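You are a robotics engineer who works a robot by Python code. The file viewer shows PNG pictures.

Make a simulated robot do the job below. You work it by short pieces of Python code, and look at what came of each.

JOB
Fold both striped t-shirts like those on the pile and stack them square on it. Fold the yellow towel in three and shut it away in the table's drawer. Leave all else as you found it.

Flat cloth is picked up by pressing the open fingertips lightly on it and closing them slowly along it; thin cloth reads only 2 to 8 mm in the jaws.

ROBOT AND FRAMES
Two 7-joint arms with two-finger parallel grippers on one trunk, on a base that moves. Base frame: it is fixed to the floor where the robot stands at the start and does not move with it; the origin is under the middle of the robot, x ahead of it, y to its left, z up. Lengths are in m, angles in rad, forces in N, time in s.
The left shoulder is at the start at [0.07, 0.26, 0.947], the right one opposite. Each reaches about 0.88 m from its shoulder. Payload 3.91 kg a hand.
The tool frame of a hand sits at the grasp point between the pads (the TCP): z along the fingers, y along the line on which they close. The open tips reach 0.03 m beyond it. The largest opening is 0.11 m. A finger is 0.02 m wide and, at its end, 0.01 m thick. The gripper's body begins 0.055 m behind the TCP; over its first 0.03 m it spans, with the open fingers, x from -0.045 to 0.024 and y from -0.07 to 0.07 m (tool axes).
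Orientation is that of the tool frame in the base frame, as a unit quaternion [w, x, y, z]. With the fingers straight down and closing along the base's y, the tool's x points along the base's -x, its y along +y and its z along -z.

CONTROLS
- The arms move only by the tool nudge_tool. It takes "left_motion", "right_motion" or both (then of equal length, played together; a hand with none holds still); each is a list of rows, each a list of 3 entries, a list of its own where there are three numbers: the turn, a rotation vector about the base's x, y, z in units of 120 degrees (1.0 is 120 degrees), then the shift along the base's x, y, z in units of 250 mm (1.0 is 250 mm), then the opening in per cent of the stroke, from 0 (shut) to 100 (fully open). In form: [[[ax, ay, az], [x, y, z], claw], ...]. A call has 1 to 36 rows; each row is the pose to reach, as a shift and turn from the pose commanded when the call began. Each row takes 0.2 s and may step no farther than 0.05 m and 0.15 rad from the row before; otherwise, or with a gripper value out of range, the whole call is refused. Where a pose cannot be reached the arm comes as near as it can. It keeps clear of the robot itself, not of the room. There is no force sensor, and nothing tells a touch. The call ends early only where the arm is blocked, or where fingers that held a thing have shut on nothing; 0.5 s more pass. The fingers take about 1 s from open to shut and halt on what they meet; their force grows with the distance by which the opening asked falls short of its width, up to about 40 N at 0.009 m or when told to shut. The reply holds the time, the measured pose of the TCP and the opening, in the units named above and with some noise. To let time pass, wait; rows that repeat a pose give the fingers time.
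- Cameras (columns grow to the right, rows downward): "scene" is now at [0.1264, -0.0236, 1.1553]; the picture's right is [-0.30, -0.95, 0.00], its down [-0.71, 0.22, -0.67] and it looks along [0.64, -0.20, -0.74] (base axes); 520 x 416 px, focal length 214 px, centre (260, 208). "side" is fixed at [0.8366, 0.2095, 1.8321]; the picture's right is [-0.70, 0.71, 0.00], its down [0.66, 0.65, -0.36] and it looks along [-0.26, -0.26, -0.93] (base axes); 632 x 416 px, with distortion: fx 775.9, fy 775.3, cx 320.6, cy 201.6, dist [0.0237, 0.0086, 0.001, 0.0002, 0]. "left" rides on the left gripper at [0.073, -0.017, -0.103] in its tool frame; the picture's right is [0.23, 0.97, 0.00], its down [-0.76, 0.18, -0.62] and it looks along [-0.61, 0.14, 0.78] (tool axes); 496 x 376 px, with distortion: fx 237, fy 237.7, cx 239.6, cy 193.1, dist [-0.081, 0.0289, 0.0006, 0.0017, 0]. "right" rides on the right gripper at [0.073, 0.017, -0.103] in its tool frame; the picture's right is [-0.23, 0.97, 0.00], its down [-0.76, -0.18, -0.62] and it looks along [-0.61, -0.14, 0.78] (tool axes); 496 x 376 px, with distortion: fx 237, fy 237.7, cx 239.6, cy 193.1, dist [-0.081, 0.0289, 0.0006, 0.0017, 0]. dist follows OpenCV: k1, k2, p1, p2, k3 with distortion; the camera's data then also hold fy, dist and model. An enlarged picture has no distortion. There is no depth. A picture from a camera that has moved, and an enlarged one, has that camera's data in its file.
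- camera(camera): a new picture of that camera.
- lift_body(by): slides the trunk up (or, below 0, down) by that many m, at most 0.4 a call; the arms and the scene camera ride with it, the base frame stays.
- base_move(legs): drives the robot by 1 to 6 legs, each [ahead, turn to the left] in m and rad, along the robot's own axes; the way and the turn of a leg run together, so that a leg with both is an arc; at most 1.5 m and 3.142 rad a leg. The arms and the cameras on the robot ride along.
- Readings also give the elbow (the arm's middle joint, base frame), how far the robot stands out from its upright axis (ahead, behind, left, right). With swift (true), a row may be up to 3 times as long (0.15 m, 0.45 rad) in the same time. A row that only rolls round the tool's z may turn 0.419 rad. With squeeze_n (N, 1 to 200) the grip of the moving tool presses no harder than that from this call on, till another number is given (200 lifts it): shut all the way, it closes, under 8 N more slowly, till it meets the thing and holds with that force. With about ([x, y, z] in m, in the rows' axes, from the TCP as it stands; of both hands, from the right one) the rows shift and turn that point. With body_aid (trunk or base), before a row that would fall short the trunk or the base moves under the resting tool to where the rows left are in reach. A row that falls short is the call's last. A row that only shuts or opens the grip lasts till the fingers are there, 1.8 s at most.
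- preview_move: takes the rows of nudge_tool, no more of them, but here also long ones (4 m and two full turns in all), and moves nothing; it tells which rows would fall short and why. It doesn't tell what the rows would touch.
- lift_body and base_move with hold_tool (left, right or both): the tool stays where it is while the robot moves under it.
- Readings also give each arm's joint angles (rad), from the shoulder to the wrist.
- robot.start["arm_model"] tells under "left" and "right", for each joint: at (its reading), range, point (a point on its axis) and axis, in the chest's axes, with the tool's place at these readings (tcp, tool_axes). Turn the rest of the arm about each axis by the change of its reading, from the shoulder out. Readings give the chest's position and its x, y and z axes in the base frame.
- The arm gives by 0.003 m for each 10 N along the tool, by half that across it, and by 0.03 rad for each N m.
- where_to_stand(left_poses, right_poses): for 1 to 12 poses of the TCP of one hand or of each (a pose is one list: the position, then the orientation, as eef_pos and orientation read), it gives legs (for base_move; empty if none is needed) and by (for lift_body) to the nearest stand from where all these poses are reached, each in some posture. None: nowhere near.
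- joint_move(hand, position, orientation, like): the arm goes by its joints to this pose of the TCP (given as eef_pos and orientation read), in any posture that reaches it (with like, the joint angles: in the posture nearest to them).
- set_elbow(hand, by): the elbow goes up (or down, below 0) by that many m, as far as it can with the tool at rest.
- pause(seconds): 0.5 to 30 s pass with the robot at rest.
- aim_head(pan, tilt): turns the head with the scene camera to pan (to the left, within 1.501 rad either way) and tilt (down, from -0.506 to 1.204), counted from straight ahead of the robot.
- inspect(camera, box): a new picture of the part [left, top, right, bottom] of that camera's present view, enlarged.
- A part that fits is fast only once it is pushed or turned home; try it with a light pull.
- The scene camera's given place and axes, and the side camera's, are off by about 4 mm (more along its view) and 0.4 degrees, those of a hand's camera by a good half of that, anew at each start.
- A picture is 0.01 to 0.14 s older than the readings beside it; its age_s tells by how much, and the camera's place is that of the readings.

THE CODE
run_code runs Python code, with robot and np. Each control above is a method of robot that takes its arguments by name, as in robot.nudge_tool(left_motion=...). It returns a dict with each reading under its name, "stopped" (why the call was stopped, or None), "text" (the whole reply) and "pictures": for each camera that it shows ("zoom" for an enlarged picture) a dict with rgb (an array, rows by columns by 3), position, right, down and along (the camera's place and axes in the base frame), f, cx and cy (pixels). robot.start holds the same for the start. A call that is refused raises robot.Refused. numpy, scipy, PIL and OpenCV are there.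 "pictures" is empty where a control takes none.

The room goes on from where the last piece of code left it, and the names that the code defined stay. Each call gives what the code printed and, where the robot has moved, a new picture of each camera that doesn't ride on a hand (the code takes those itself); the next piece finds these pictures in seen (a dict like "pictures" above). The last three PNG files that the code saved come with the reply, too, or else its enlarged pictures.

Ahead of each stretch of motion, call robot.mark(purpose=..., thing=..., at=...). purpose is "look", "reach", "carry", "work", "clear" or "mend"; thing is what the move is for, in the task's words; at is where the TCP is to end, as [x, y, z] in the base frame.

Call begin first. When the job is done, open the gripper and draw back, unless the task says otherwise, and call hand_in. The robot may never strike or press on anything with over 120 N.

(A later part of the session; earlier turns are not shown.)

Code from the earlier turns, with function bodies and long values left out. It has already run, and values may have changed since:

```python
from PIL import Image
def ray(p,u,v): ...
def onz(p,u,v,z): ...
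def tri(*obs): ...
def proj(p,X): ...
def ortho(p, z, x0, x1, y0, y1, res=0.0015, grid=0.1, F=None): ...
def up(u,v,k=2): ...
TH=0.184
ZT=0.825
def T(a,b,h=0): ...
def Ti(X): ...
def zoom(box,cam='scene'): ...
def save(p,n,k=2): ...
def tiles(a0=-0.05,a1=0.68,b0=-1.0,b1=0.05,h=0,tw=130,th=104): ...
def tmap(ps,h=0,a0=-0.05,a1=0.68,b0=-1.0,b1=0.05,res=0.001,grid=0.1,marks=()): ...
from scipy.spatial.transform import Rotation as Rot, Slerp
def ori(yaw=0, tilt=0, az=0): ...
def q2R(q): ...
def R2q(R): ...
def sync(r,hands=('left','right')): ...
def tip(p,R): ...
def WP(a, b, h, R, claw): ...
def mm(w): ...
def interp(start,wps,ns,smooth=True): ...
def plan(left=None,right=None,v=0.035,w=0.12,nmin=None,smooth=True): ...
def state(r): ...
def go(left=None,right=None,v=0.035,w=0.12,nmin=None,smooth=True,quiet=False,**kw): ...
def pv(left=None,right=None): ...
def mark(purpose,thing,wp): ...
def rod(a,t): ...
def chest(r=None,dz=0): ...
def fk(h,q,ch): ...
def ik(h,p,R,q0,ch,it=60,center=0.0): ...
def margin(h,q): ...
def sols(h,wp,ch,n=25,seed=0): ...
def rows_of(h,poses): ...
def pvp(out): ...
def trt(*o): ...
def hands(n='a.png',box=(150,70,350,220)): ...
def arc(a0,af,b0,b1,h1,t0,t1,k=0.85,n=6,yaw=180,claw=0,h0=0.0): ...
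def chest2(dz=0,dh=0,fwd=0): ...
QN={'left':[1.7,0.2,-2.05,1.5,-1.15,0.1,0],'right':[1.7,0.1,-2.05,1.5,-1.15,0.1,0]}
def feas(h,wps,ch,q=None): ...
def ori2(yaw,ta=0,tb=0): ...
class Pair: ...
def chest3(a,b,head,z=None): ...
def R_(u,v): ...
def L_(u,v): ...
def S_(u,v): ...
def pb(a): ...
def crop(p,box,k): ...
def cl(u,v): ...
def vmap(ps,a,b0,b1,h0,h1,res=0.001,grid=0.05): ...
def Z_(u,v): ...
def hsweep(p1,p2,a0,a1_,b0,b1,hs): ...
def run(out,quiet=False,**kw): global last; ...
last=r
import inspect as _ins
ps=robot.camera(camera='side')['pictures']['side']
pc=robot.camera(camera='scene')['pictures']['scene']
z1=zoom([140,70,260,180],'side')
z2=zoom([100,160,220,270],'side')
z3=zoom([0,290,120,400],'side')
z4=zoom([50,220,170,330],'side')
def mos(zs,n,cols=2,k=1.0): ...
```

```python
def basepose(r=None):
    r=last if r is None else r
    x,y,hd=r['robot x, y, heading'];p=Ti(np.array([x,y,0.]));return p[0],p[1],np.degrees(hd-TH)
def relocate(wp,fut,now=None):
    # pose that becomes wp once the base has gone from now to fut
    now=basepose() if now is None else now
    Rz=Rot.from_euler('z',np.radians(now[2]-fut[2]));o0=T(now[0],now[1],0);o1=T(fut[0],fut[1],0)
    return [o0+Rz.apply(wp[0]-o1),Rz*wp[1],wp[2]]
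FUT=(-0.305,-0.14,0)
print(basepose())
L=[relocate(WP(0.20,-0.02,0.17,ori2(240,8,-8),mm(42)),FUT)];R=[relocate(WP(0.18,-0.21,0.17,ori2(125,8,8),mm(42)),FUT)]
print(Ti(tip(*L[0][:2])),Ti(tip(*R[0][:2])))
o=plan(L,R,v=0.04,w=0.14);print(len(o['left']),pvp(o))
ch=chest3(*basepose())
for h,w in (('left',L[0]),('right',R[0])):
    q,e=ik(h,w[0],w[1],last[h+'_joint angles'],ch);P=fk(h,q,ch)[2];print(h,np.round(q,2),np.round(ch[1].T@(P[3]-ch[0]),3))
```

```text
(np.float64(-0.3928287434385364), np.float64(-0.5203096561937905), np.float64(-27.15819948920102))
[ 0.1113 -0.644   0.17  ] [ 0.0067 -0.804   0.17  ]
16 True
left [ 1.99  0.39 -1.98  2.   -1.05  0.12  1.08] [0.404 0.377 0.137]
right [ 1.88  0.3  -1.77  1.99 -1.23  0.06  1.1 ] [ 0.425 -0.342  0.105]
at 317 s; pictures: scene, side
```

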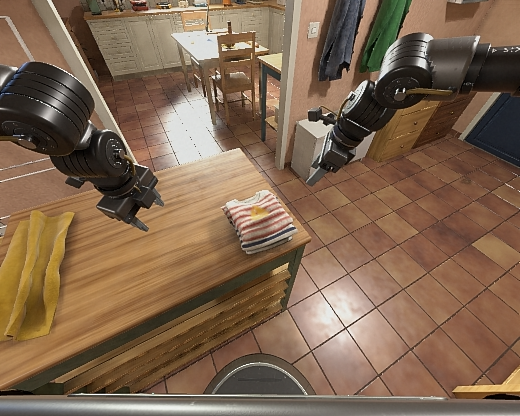

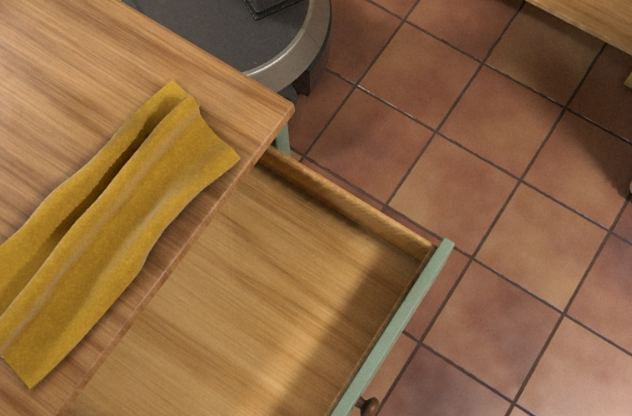

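```python
robot.mark(purpose='reach',thing='yellow towel',at=[float(x) for x in WP(0.20,-0.02,0.17,ori2(240,8,-8),0)[0]])
run(o);print(last['stands out'])
a,b,hd=basepose();d=np.array([FUT[0]-a,FUT[1]-b]);ang=np.degrees(np.arctan2(d[1],d[0]))
legs=[[0,float(np.radians(ang-hd))],[float(np.hypot(*d)),0],[0,float(np.radians(FUT[2]-ang))]];print(legs)
el=np.array(last['left_elbow']);ch=chest3(a,b,hd);e=ch[1].T@(el-ch[0]);print(e, a+e[0]*np.cos(np.radians(ang))-e[1]*np.sin(np.radians(ang))-0.085)
if a+e[0]*np.cos(np.radians(ang))-e[1]*np.sin(np.radians(ang))-0.085>-0.80:
    r=robot.base_move(legs=legs);last=r;sync(r);print(r['stopped'],basepose());print(state(r))
```

```text
l tip [ 0.112  -0.6435  0.1696] err [ 0.7  0.5 -0.4] ang 0.003 grip 0.0411 q [ 1.99  0.39 -1.98  2.01 -1.06  0.11  1.09]
r tip [ 0.0074 -0.8025  0.1702] err [0.7 1.5 0.2] ang 0.002 grip 0.0408 q [ 1.88  0.29 -1.78  2.   -1.22  0.07  1.1 ]
t 320.4 chest z 1.222 stopped None
[0.55, 0.28, 0.45, 0.4]
[[0, 1.817835271500588], [0.39031951369132367, 0], [0, -1.3438352715005881]]
[0.4077 0.3788 0.1365] -0.7551749233968861
stopped in leg 2: the robot was blocked (the scanner: something stands in the base's way); the commanded pose is now the measured one (np.float64(-0.3171509592358044), np.float64(-0.2033047934895022), np.float64(76.89093610655648))
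l tip [-0.319   0.3152  0.1698] err [0. 0. 0.] ang 0.000 grip 0.0411 q [ 1.99  0.39 -1.97  2.01 -1.06  0.11  1.09]
r tip [-0.1396  0.2536  0.1699] err [0. 0. 0.] ang 0.000 grip 0.0408 q [ 1.88  0.29 -1.78  2.   -1.22  0.07  1.1 ]
t 331.3 chest z 1.222 stopped stopped in leg 2: the robot was blocked (the scanner: something stands in the base's way); the commanded pose is now the measured one
at 331 s; pictures: scene, side
```

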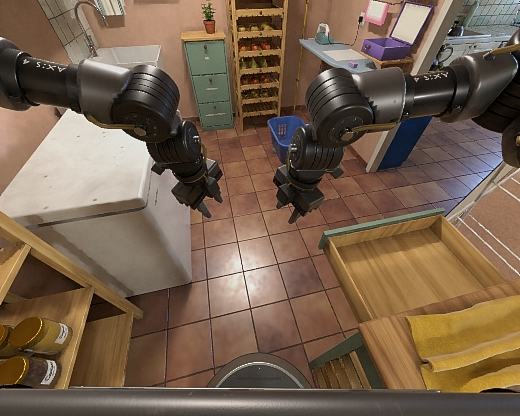

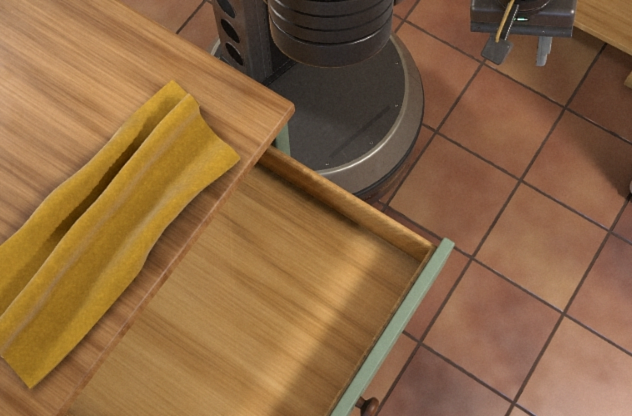

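```python
pc=robot.camera(camera='scene')['pictures']['scene'];ps=robot.camera(camera='side')['pictures']['side']
zc1=zoom([305,190,455,310]);zc2=zoom([390,240,520,344]);zc3=zoom([390,290,520,394]);zc4=zoom([305,270,435,374])
mos([zc1,zc2,zc3,zc4],'c.png',2,1.4)
zs1=zoom([380,210,490,282],'side');zs2=zoom([300,340,415,416],'side');zs3=zoom([220,90,340,190],'side')
mos([zs1,zs2,zs3],'s.png',2,1.2)
```

```text
416 520
415 632
at 331 s; pictures: c.png, s.png
```

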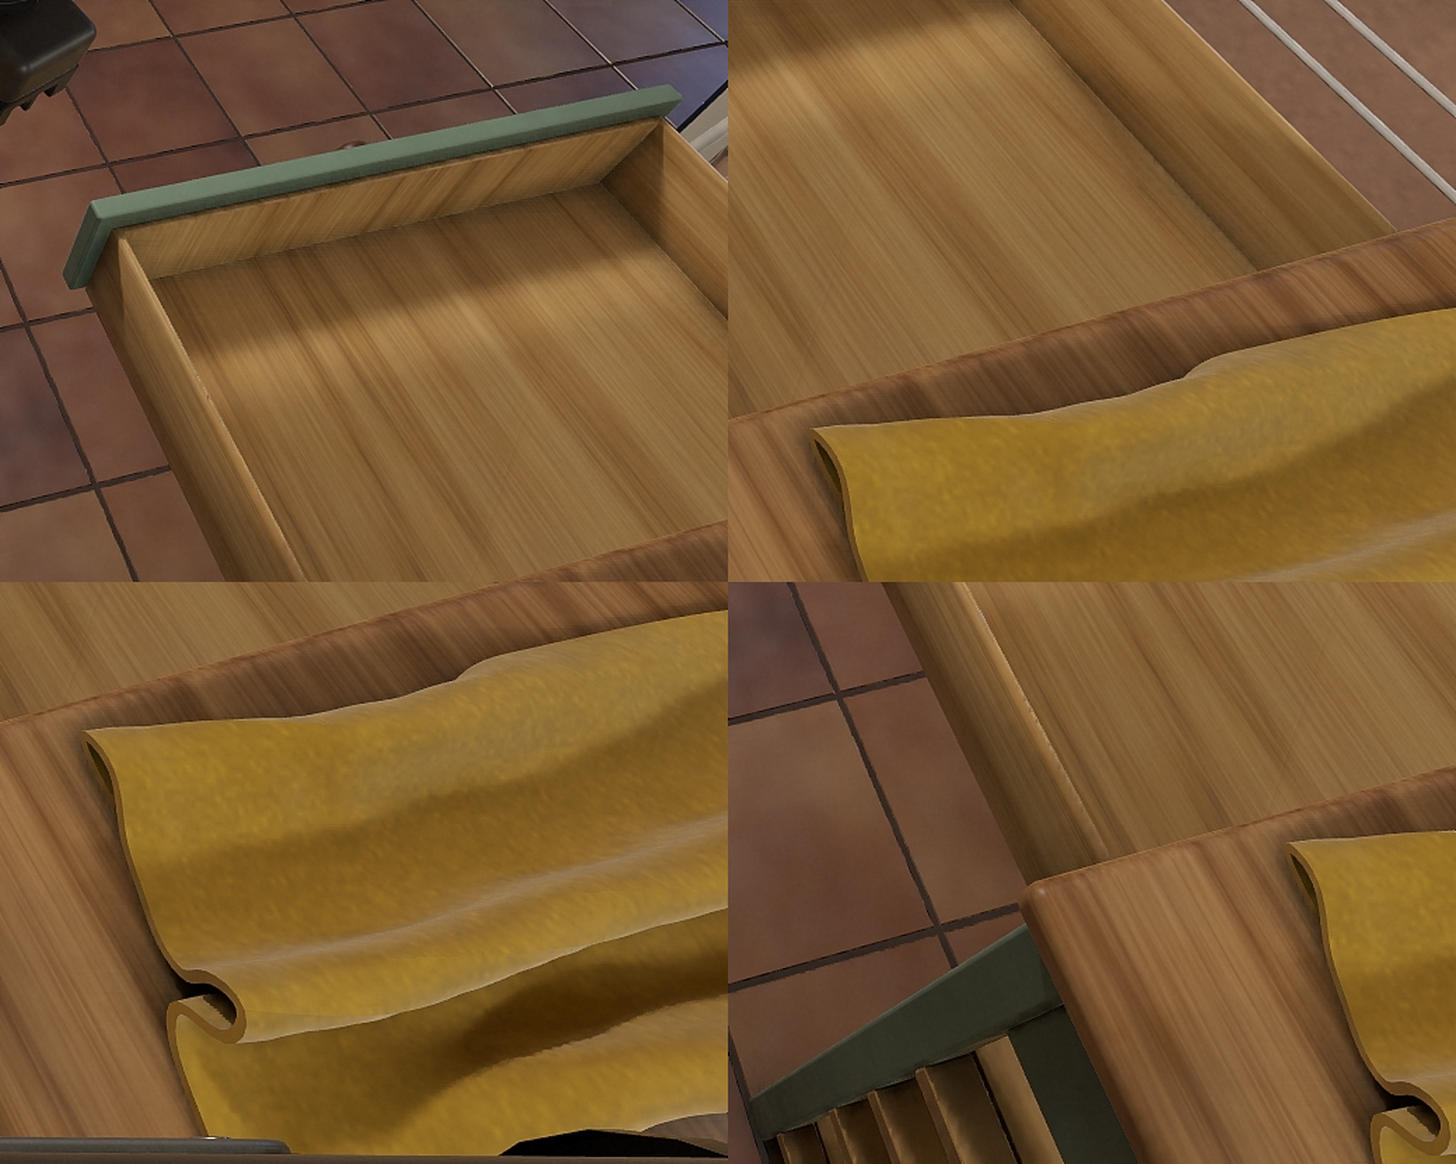

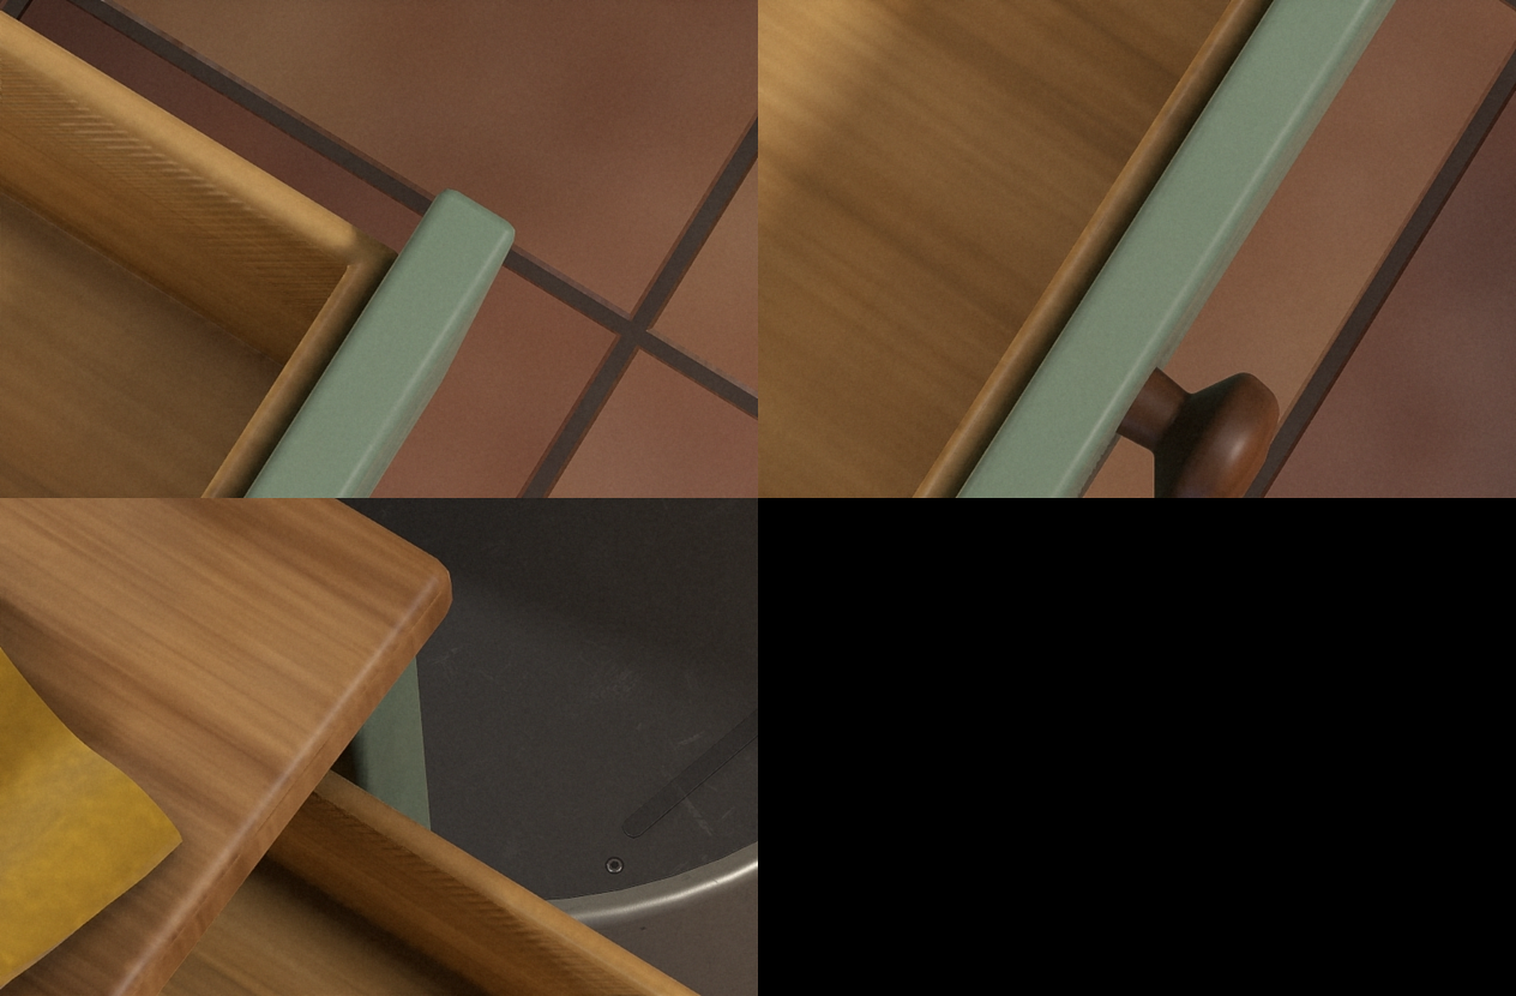

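```python
c=lambda z,u,v:(z,u/1.4,v/1.4);s=lambda z,u,v:(z,u/1.2,v/1.2)
print('panel near outer',trt(c(zc1,91,202),s(zs1,516,233)))
print('panel near inner',trt(c(zc1,101,219),s(zs1,447,188)))
print('rim inner',trt(c(zc1,124,239),s(zs1,350,262)))
print('table corner',trt(c(zc4,1028-728,884-582),s(zs3,440,567-498)))
print('towel corner',trt(c(zc3,86,731-582),s(zs3,181,840-498)))
for h in (-0.03,-0.04,-0.05):
    print(h,'far panel',np.round(Ti(onz(*c(zc1,670,86),ZT+h)),3),np.round(Ti(onz(*c(zc1,681,97),ZT+h)),3),'far rim',np.round(Ti(onz(*c(zc1,660,120),ZT+h-0.015)),3))
for h in (-0.11,-0.12,-0.13,-0.14,-0.15):
    print(h,'floor',np.round(Ti(onz(*c(zc1,153,281),ZT+h)),3),np.round(Ti(onz(*c(zc1,603,183),ZT+h)),3),np.round(Ti(onz(*c(zc2,1255-728,272),ZT+h)),3),'side',np.round(Ti(onz(*s(zs1,280,372),ZT+h)),3),np.round(Ti(onz(*s(zs1,0,190),ZT+h)),3))
for h in (-0.07,-0.08,-0.09,-0.1):
    print(h,'knob',np.round(Ti(onz(*s(zs2,1222-758,440),ZT+h)),3),np.round(Ti(onz(*s(zs2,1250-758,458),ZT+h)),3),np.round(Ti(onz(*c(zc1,353,141),ZT+h+0.016)),3))
```

```text
panel near outer (array([ 0.0399,  0.3079, -0.0357]), array([0.6, 0.6]))
panel near inner (array([ 0.04  ,  0.2913, -0.0343]), array([0.6, 0.6]))
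rim inner (array([ 0.0584,  0.2817, -0.0527]), array([0.9, 0.9]))
table corner (array([-0.0052,  0.001 , -0.0099]), array([1.6, 1.6]))
towel corner (array([ 0.1148, -0.0095,  0.0016]), array([1.8, 1.8]))
-0.03 far panel [ 0.543  0.304 -0.03 ] [ 0.542  0.292 -0.03 ] far rim [ 0.526  0.283 -0.045]
-0.04 far panel [ 0.556  0.31  -0.04 ] [ 0.555  0.297 -0.04 ] far rim [ 0.539  0.289 -0.055]
-0.05 far panel [ 0.569  0.316 -0.05 ] [ 0.568  0.303 -0.05 ] far rim [ 0.551  0.295 -0.065]
-0.11 floor [ 0.094  0.271 -0.11 ] [ 0.508  0.272 -0.11 ] [ 0.503  0.017 -0.11 ] side [ 0.068  0.279 -0.11 ] [ 0.067  0.207 -0.11 ]
-0.12 floor [ 0.099  0.276 -0.12 ] [ 0.519  0.277 -0.12 ] [ 0.514  0.018 -0.12 ] side [ 0.064  0.279 -0.12 ] [ 0.063  0.206 -0.12 ]
-0.13 floor [ 0.105  0.281 -0.13 ] [ 0.53   0.282 -0.13 ] [ 0.525  0.019 -0.13 ] side [ 0.061  0.278 -0.13 ] [ 0.06   0.204 -0.13 ]
-0.14 floor [ 0.11   0.285 -0.14 ] [ 0.541  0.287 -0.14 ] [ 0.536  0.021 -0.14 ] side [ 0.058  0.278 -0.14 ] [ 0.057  0.203 -0.14 ]
-0.15 floor [ 0.115  0.29  -0.15 ] [ 0.552  0.291 -0.15 ] [ 0.547  0.022 -0.15 ] side [ 0.055  0.277 -0.15 ] [ 0.053  0.202 -0.15 ]
-0.07 knob [ 0.291  0.33  -0.07 ] [ 0.29   0.337 -0.07 ] [ 0.28   0.326 -0.054]
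-0.08 knob [ 0.289  0.33  -0.08 ] [ 0.289  0.337 -0.08 ] [ 0.288  0.332 -0.064]
-0.09 knob [ 0.288  0.33  -0.09 ] [ 0.288  0.337 -0.09 ] [ 0.297  0.338 -0.074]
-0.1 knob [ 0.287  0.33  -0.1  ] [ 0.287  0.337 -0.1  ] [ 0.306  0.344 -0.084]
at 331 s; pictures: none, as the robot has not moved
```

```python
a,b,hd=basepose()
robot.mark(purpose='reach',thing='yellow towel',at=[float(x) for x in T(0.17,-0.05,0.2)])
r=robot.base_move(legs=[[0,float(np.radians(4-hd))]]);last=r;sync(r);print(r['stopped'],basepose());print(state(r))
pc=robot.camera(camera='scene')['pictures']['scene']
u,v=proj(pc,np.array([T(0.1,-0.09,0)]));print(u,v)
z=zoom([u[0]-50,v[0]-45,u[0]+50,v[0]+35]);save(z,'z.png',2)
pl=robot.camera(camera='left')['pictures']['left'];pr=robot.camera(camera='right')['pictures']['right']
Image.fromarray(np.hstack([pl['rgb'],pr['rgb']])).resize((1488,564),Image.LANCZOS).save('h.png')
```

```text
None (np.float64(-0.31473658289056794), np.float64(-0.20344896999092585), np.float64(4.010704565915763))
l tip [ 0.1779 -0.046   0.1697] err [0. 0. 0.] ang 0.000 grip 0.0411 q [ 1.99  0.39 -1.97  2.01 -1.06  0.11  1.09]
r tip [ 0.1717 -0.2356  0.1698] err [0. 0. 0.] ang 0.000 grip 0.0408 q [ 1.88  0.29 -1.78  2.   -1.23  0.07  1.1 ]
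t 335.1 chest z 1.222 stopped None
[232.7937] [266.9323]
at 335 s; pictures: scene, side, z.png, h.png
```

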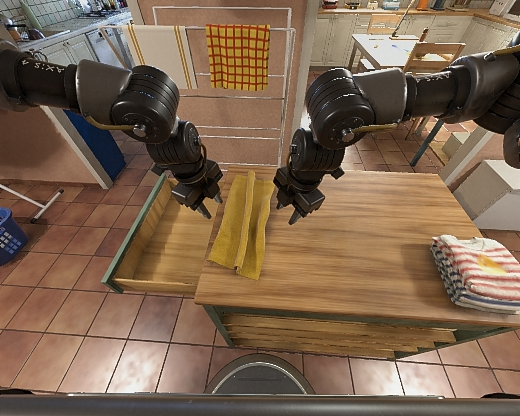

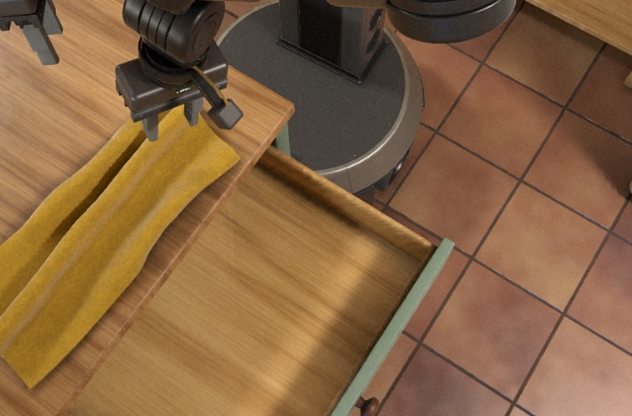

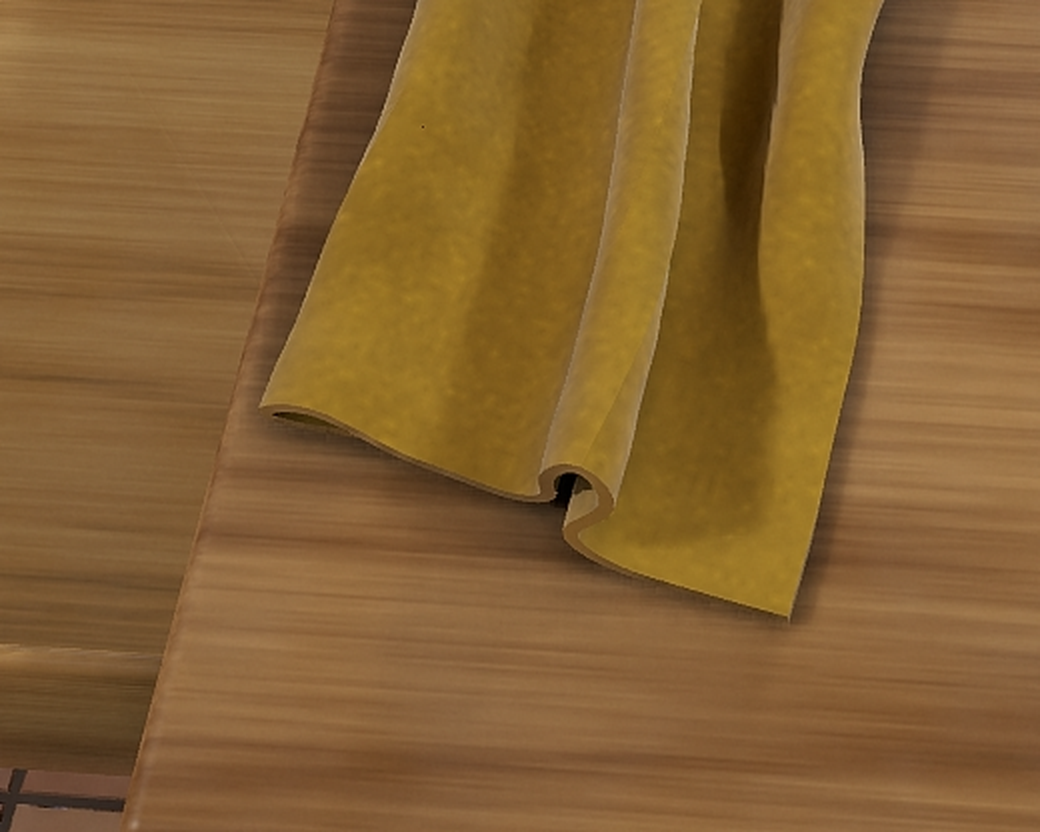

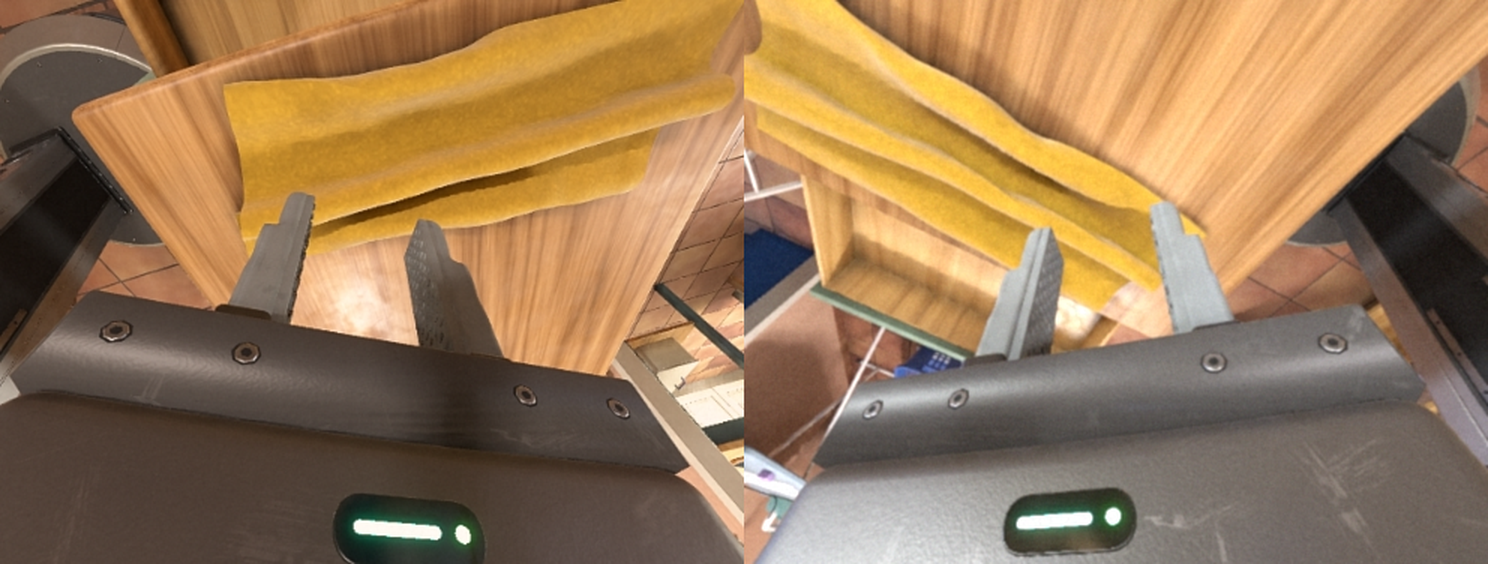

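```python
zl=zoom([120,20,290,180],'left')
A=tmap([pc,z],-0.002,0.03,0.23,-0.21,0.03,0.0003,0.02);B=tmap([pl,zl],-0.002,0.03,0.23,-0.21,0.03,0.0003,0.02)
Image.fromarray(np.hstack([np.array(A),np.array(B)])).save('m.png')
print(trt((z,260/2,407/2),(pl,224/1.5,85/1.5)),trt((z,790/2,615/2),(pr,(1206-744)/1.5,233/1.5)))
```

```text
(array([ 0.1149, -0.0088,  0.0044]), array([0.5, 0.5])) (array([ 0.065 , -0.17  , -0.0031]), array([1.3, 1.3]))
at 335 s; pictures: m.png
```

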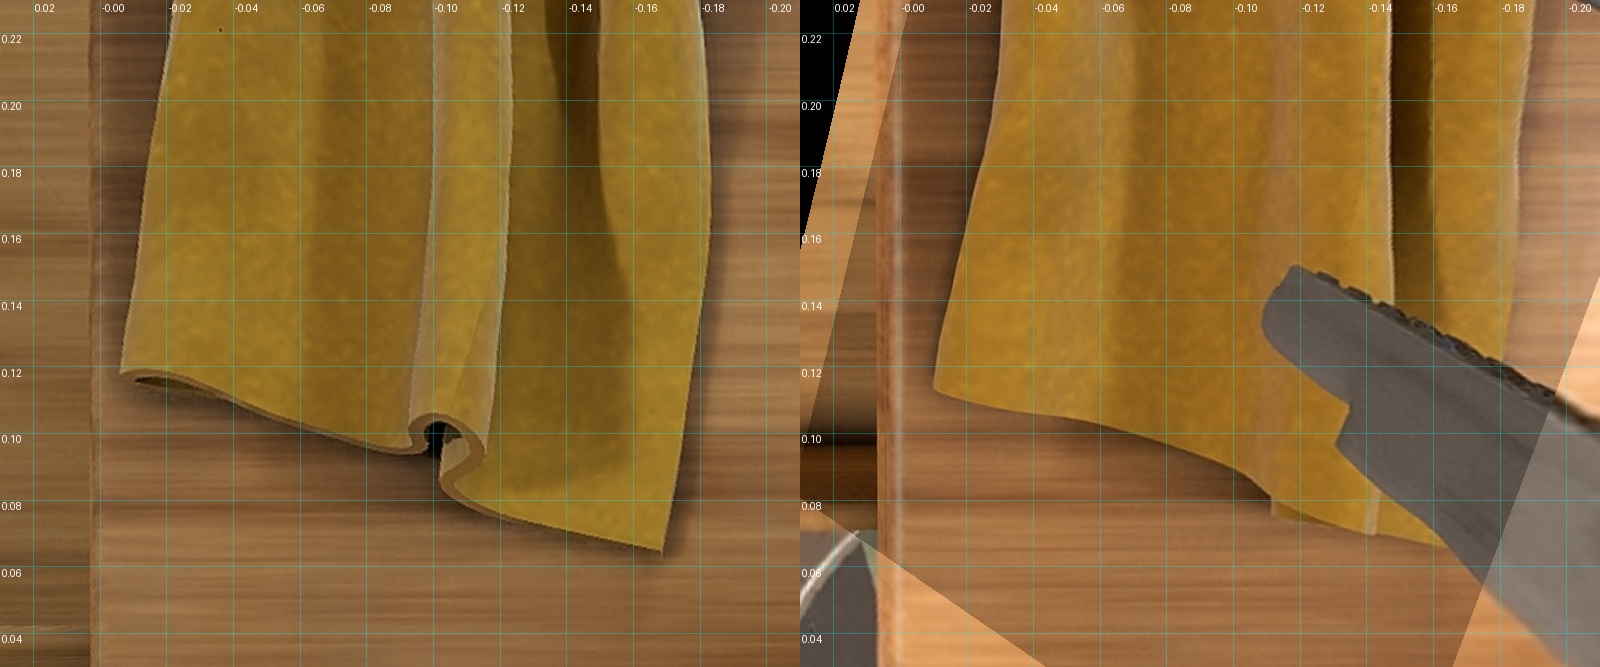

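```python
ed=np.array([np.cos(np.radians(-11)),np.sin(np.radians(-11))])
EL=np.array([0.1095,-0.026]);ER=np.array([0.0695,-0.152])   # points on the near edge
OP=0.040
cL=EL+ed*(0.008+OP/2);cR=ER+ed*(0.008+OP/2)
RL=ori2(259,-1.2,-6);RR=ori2(79,1.2,6)
L=[WP(*cL,0.035,RL,mm(40)),WP(*cL,-0.0005,RL,mm(40))];R=[WP(*cR,0.035,RR,mm(40)),WP(*cR,-0.0035,RR,mm(40))]
o=plan(L,R,v=[0.035,0.012],nmin=[5,4]);print(cL,cR,len(o['left']))
if pvp(o):
    mark('reach','yellow towel',L[-1]);run(o)
    zz=hands('h.png',(130,60,360,235))
```

```text
[ 0.137  -0.0313] [ 0.097  -0.1573] 12
l tip [ 0.1365 -0.0322  0.0018] err [-0.5 -0.9  2.3] ang 0.003 grip 0.0384 q [ 1.66  0.36 -2.1   1.88 -0.97 -0.04  1.22]
r tip [ 0.0964 -0.1577 -0.001 ] err [-0.6 -0.5  2.5] ang 0.004 grip 0.0381 q [ 1.51  0.01 -1.88  1.81 -1.19 -0.18  2.04]
t 338.2 chest z 1.221 stopped None
at 338 s; pictures: scene, side, h.png
```

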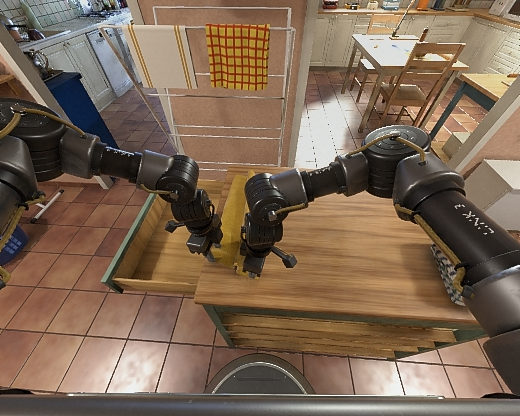

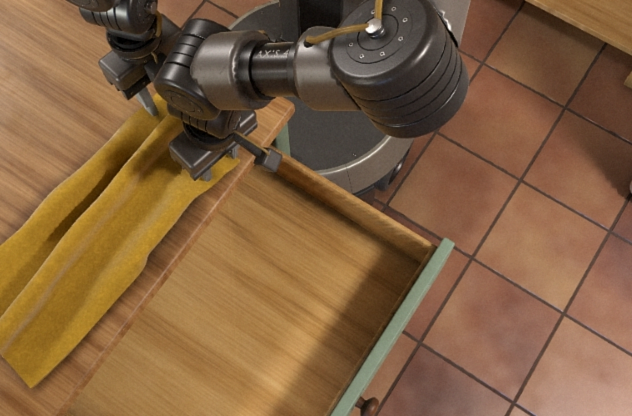

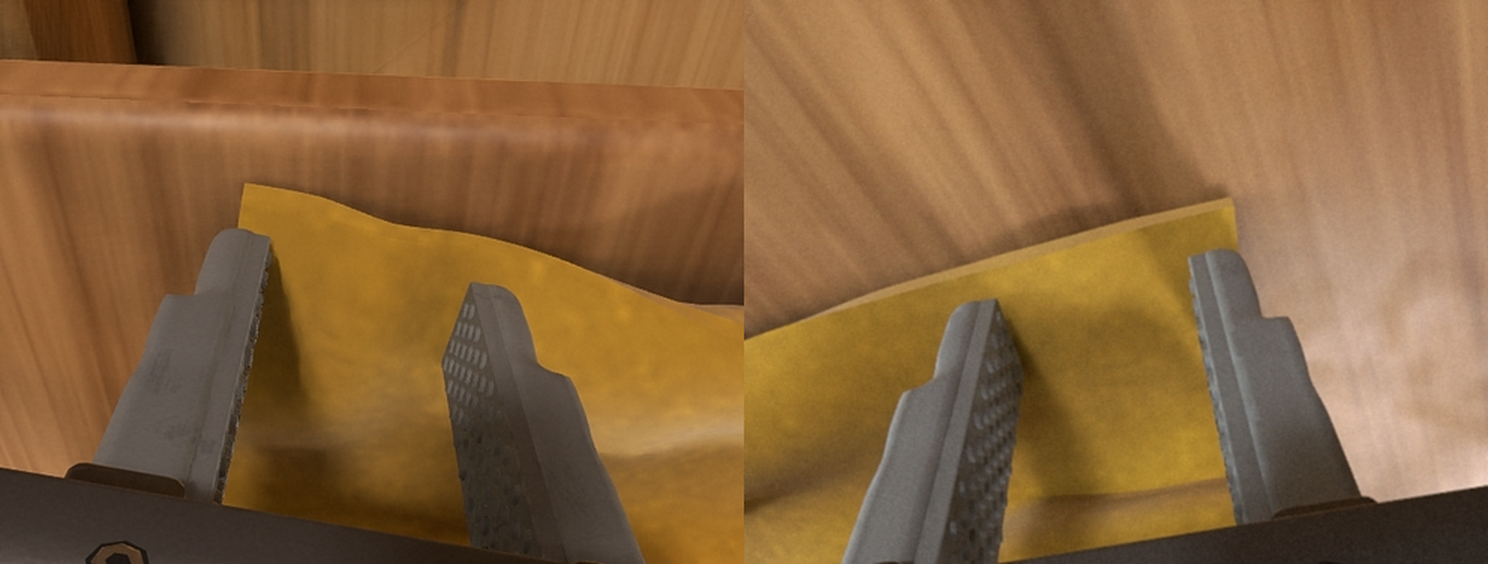

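```python
L=[WP(*(cL+ed*0.016),-0.0002,RL,0)];R=[WP(*(cR+ed*0.016),-0.003,RR,0)]
mark('reach','yellow towel',L[-1])
go(L,R,nmin=10,smooth=False)
zz=hands('h.png',(130,60,360,235))
```

```text
l tip [ 0.1511 -0.0344  0.0019] err [-1.6  0.1  2.1] ang 0.004 grip 0.0082 q [ 1.65  0.35 -2.1   1.83 -0.97 -0.    1.18]
r tip [ 0.112  -0.1601 -0.0009] err [-0.6  0.2  2.1] ang 0.006 grip 0.0041 q [ 1.51  0.03 -1.88  1.77 -1.18 -0.16  1.98]
t 340.6 chest z 1.221 stopped None
at 341 s; pictures: scene, side, h.png
```

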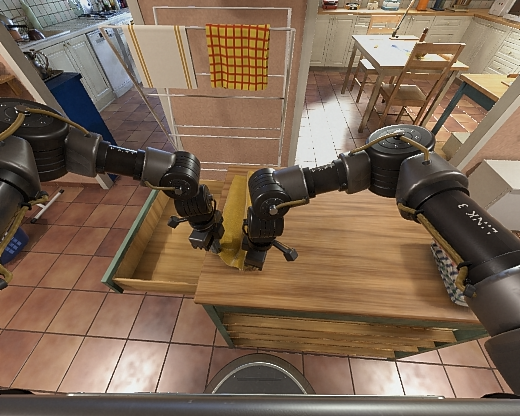

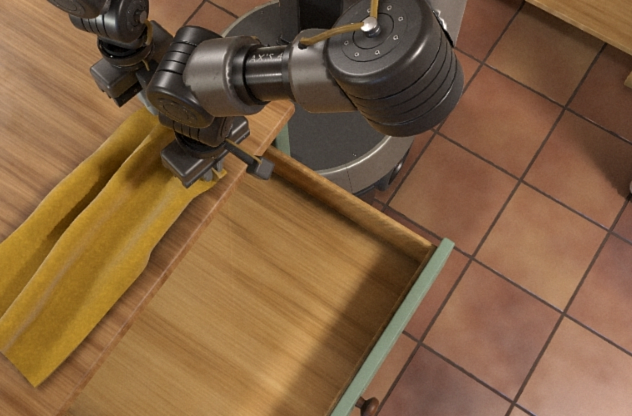

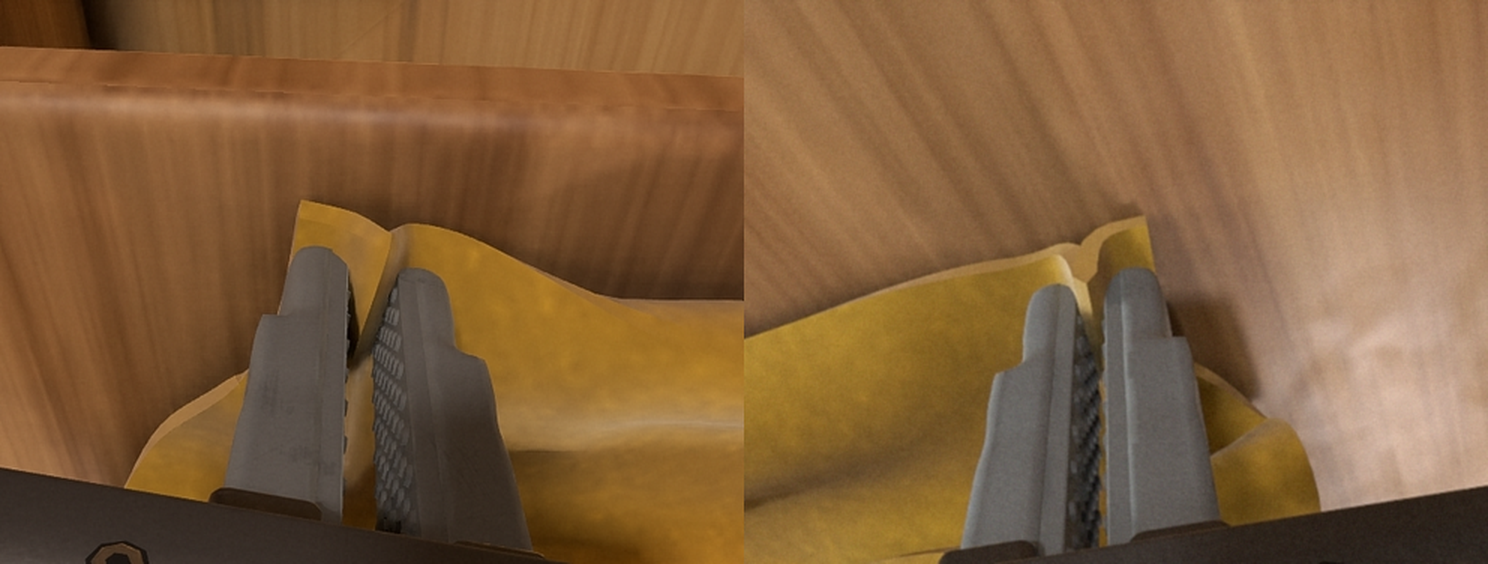

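```python
def TW(a,bc,h,w,ta,claw=0,div=5,da=0,yaw=0):
    return WP(a+da/2,bc+w/2,h,ori2(270+yaw,ta,-div),claw),WP(a-da/2,bc-w/2,h,ori2(90+yaw,ta,div),claw)
def tw(lst):
    P=[TW(*x) for x in lst];return [p[0] for p in P],[p[1] for p in P]
L,R=tw([(0.137,-0.105,0.04,0.145,0,0,6,0.03,-8),(0.17,-0.135,0.14,0.172,5,0,6,0.01,-3),(0.26,-0.17,0.30,0.178,15),(0.35,-0.185,0.425,0.178,25)])
o=plan(L,R,v=[0.018,0.03,0.035,0.03]);print(len(o['left']))
if pvp(o):
    mark('work','yellow towel',L[-1]);run(o)
    pc=robot.camera(camera='scene')['pictures']['scene']
    z=zoom([170,60,350,240]);save(z,'z.png',2)
    zz=hands('h.png',(100,20,400,247))
```

```text
19
l tip [ 0.3504 -0.0962  0.4251] err [ 0.5 -0.3  0.1] ang 0.006 grip 0.0075 q [ 2.29  0.03 -2.    1.08 -1.23  0.51  1.05]
r tip [ 0.3499 -0.2741  0.4248] err [-0.   0.1 -0.2] ang 0.004 grip 0.0037 q [ 2.34  0.16 -2.01  1.26 -1.25  0.44  1.19]
t 344.9 chest z 1.223 stopped None
at 346 s; pictures: scene, side, z.png, h.png
```

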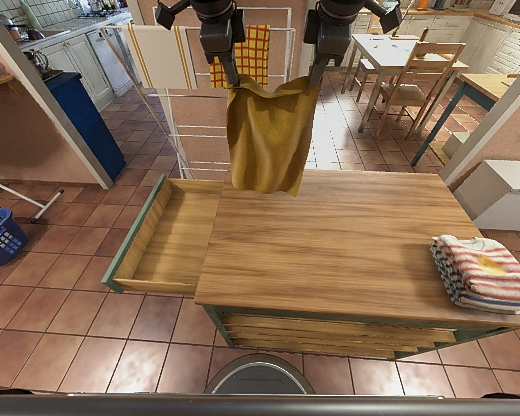

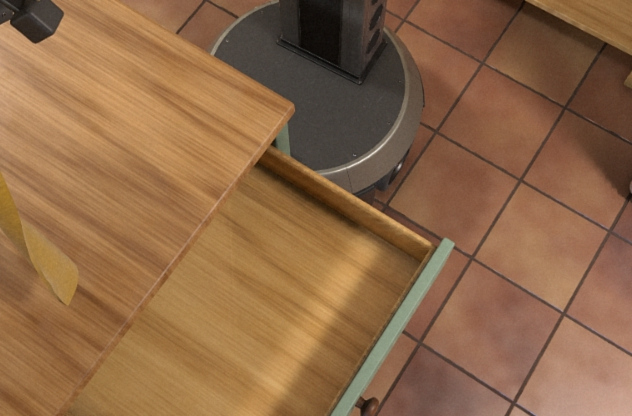

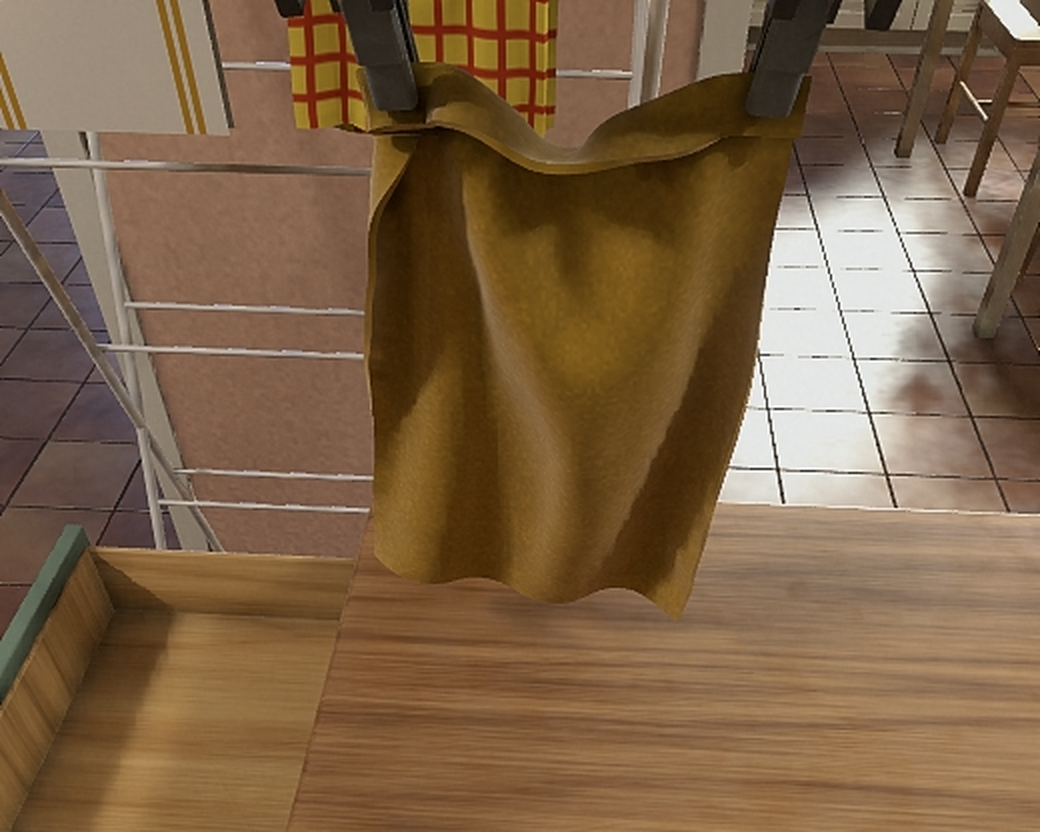

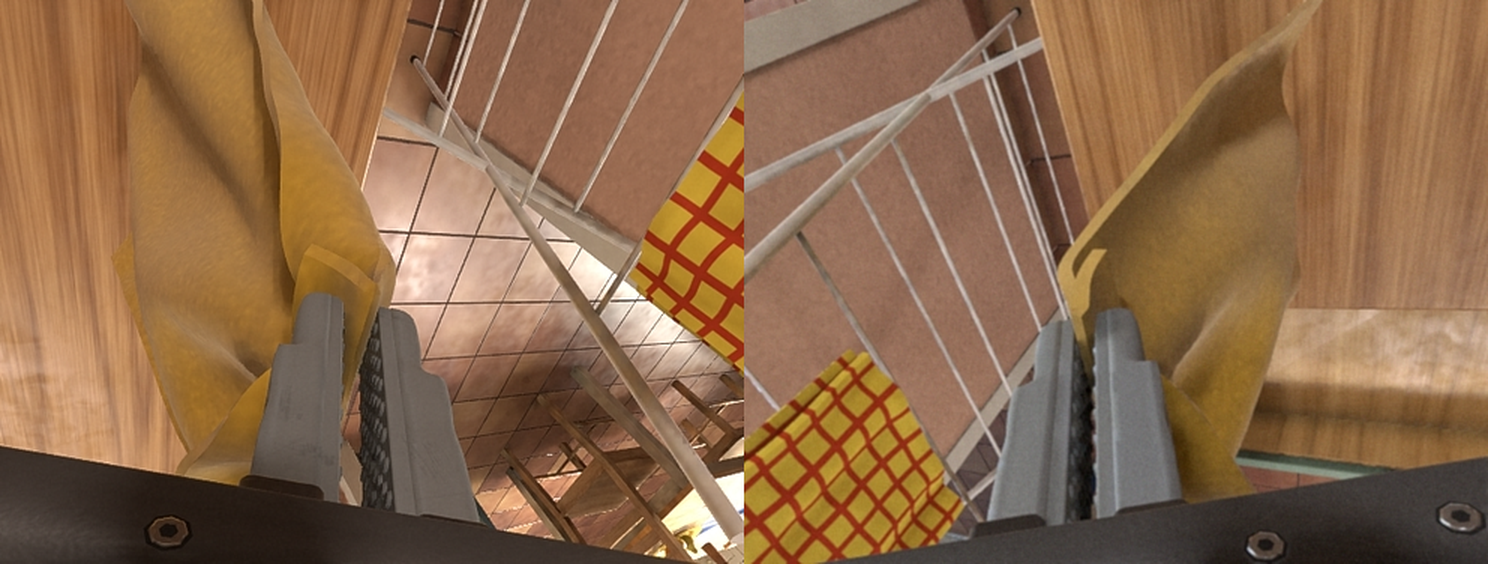

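```python
L,R=tw([(0.365,-0.19,0.42,0.203,25)])
mark('work','yellow towel',L[-1]);go(L,R,v=0.008)
pc=robot.camera(camera='scene')['pictures']['scene'];ps=robot.camera(camera='side')['pictures']['side']
z=zoom([180,55,360,215]);save(z,'z.png',2)
pl=robot.camera(camera='left')['pictures']['left'];pr=robot.camera(camera='right')['pictures']['right']
Image.fromarray(np.hstack([pl['rgb'],pr['rgb']])).resize((1488,564),Image.LANCZOS).save('h.png')
```

```text
l tip [ 0.3653 -0.0884  0.4202] err [ 0.4 -0.   0.2] ang 0.005 grip 0.0075 q [ 2.27  0.01 -2.03  1.01 -1.22  0.53  1.  ]
r tip [ 0.3649 -0.2921  0.4193] err [-0.1 -0.5 -0.7] ang 0.003 grip 0.0041 q [ 2.33  0.17 -2.06  1.23 -1.21  0.46  1.15]
t 347.0 chest z 1.223 stopped None
at 348 s; pictures: scene, side, z.png, h.png
```

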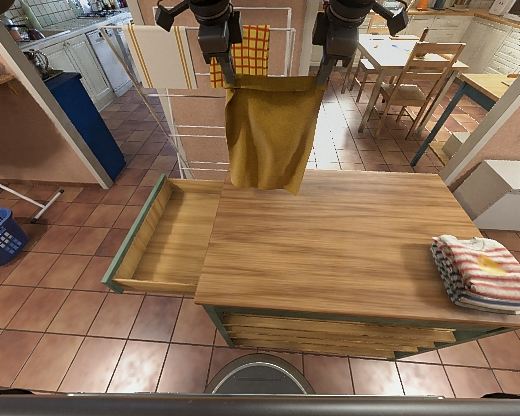

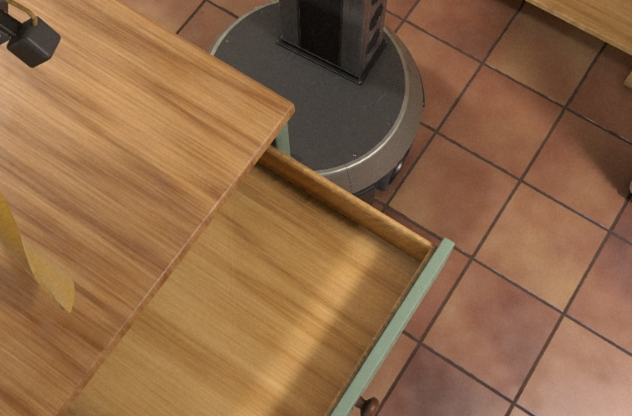

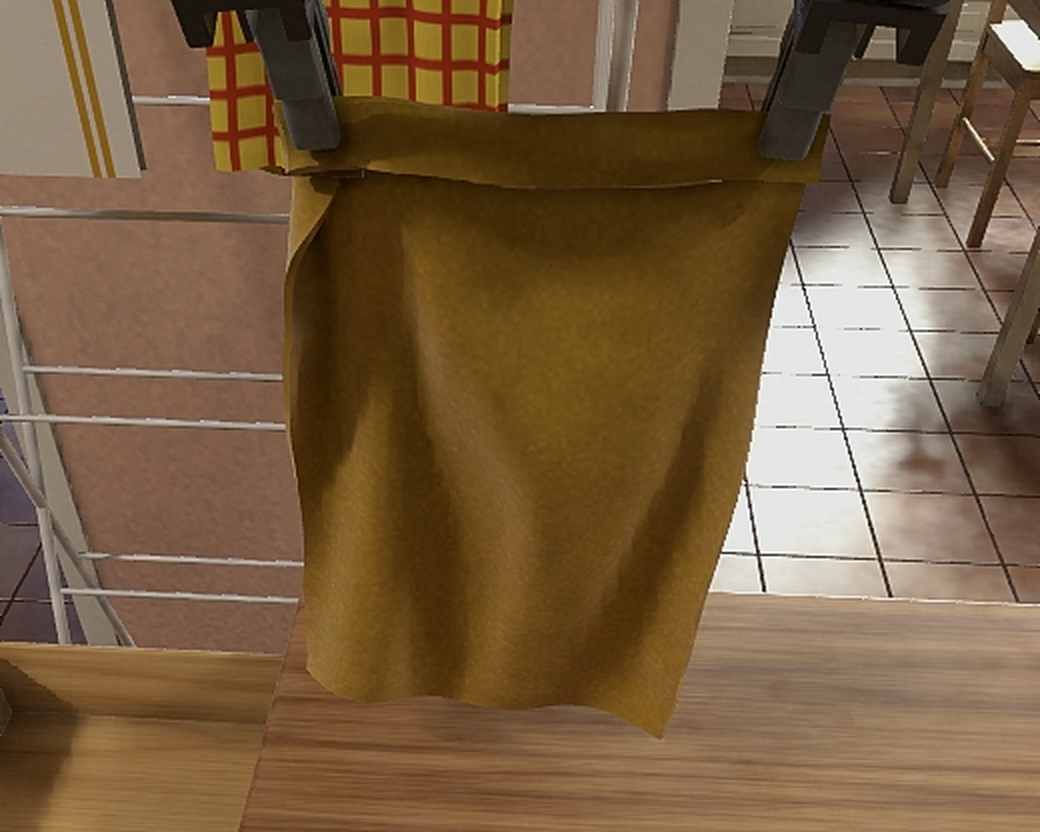

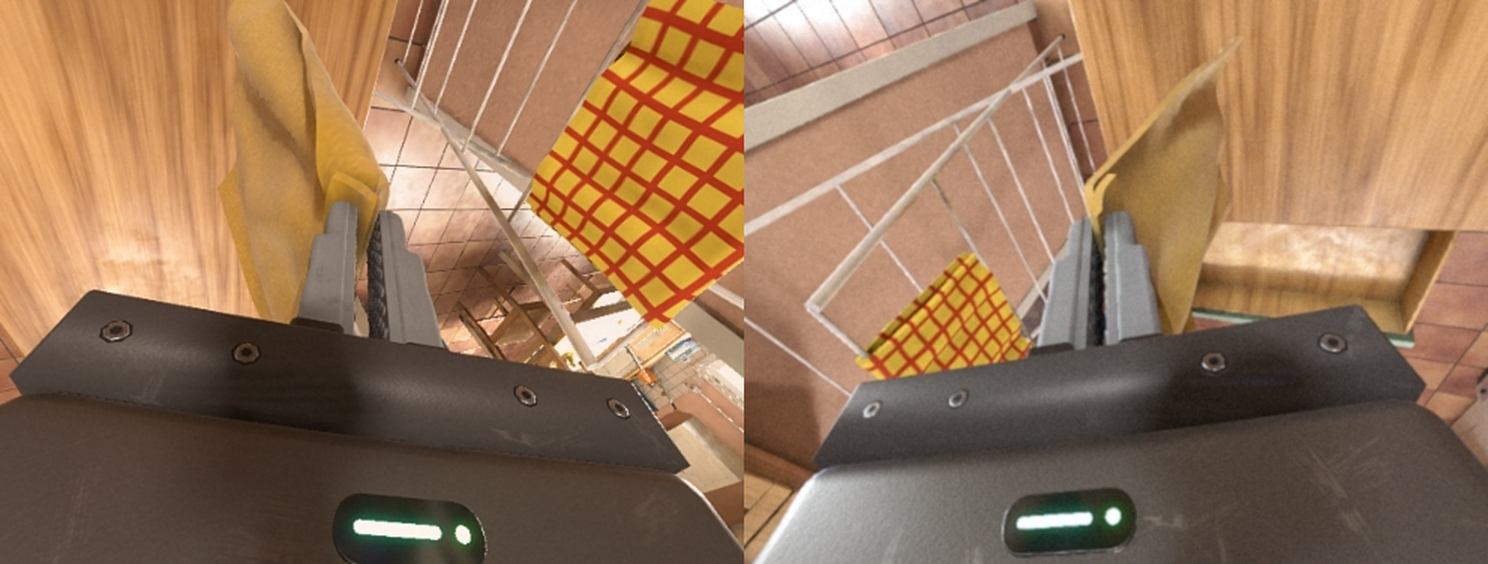

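```python
print('BL',trt((z,307/2,668/2),(ps,70,312)))
print('BR',trt((z,663/2,738/2),(pr,(1243-744)/1.5,37/1.5)),trt((z,663/2,738/2),(pl,219/1.5,190/1.5)))
zs=zoom([0,170,160,330],'side');save(zs,'zs.png',1.5)
```

```text
BL (array([ 0.4159, -0.0366,  0.0531]), array([5.3, 5.3]))
BR (array([ 0.3569, -0.2878,  0.0549]), array([1.5, 1.5])) (array([ 0.3565, -0.2875,  0.0524]), array([2.4, 2.4]))
at 351 s; pictures: zs.png
```

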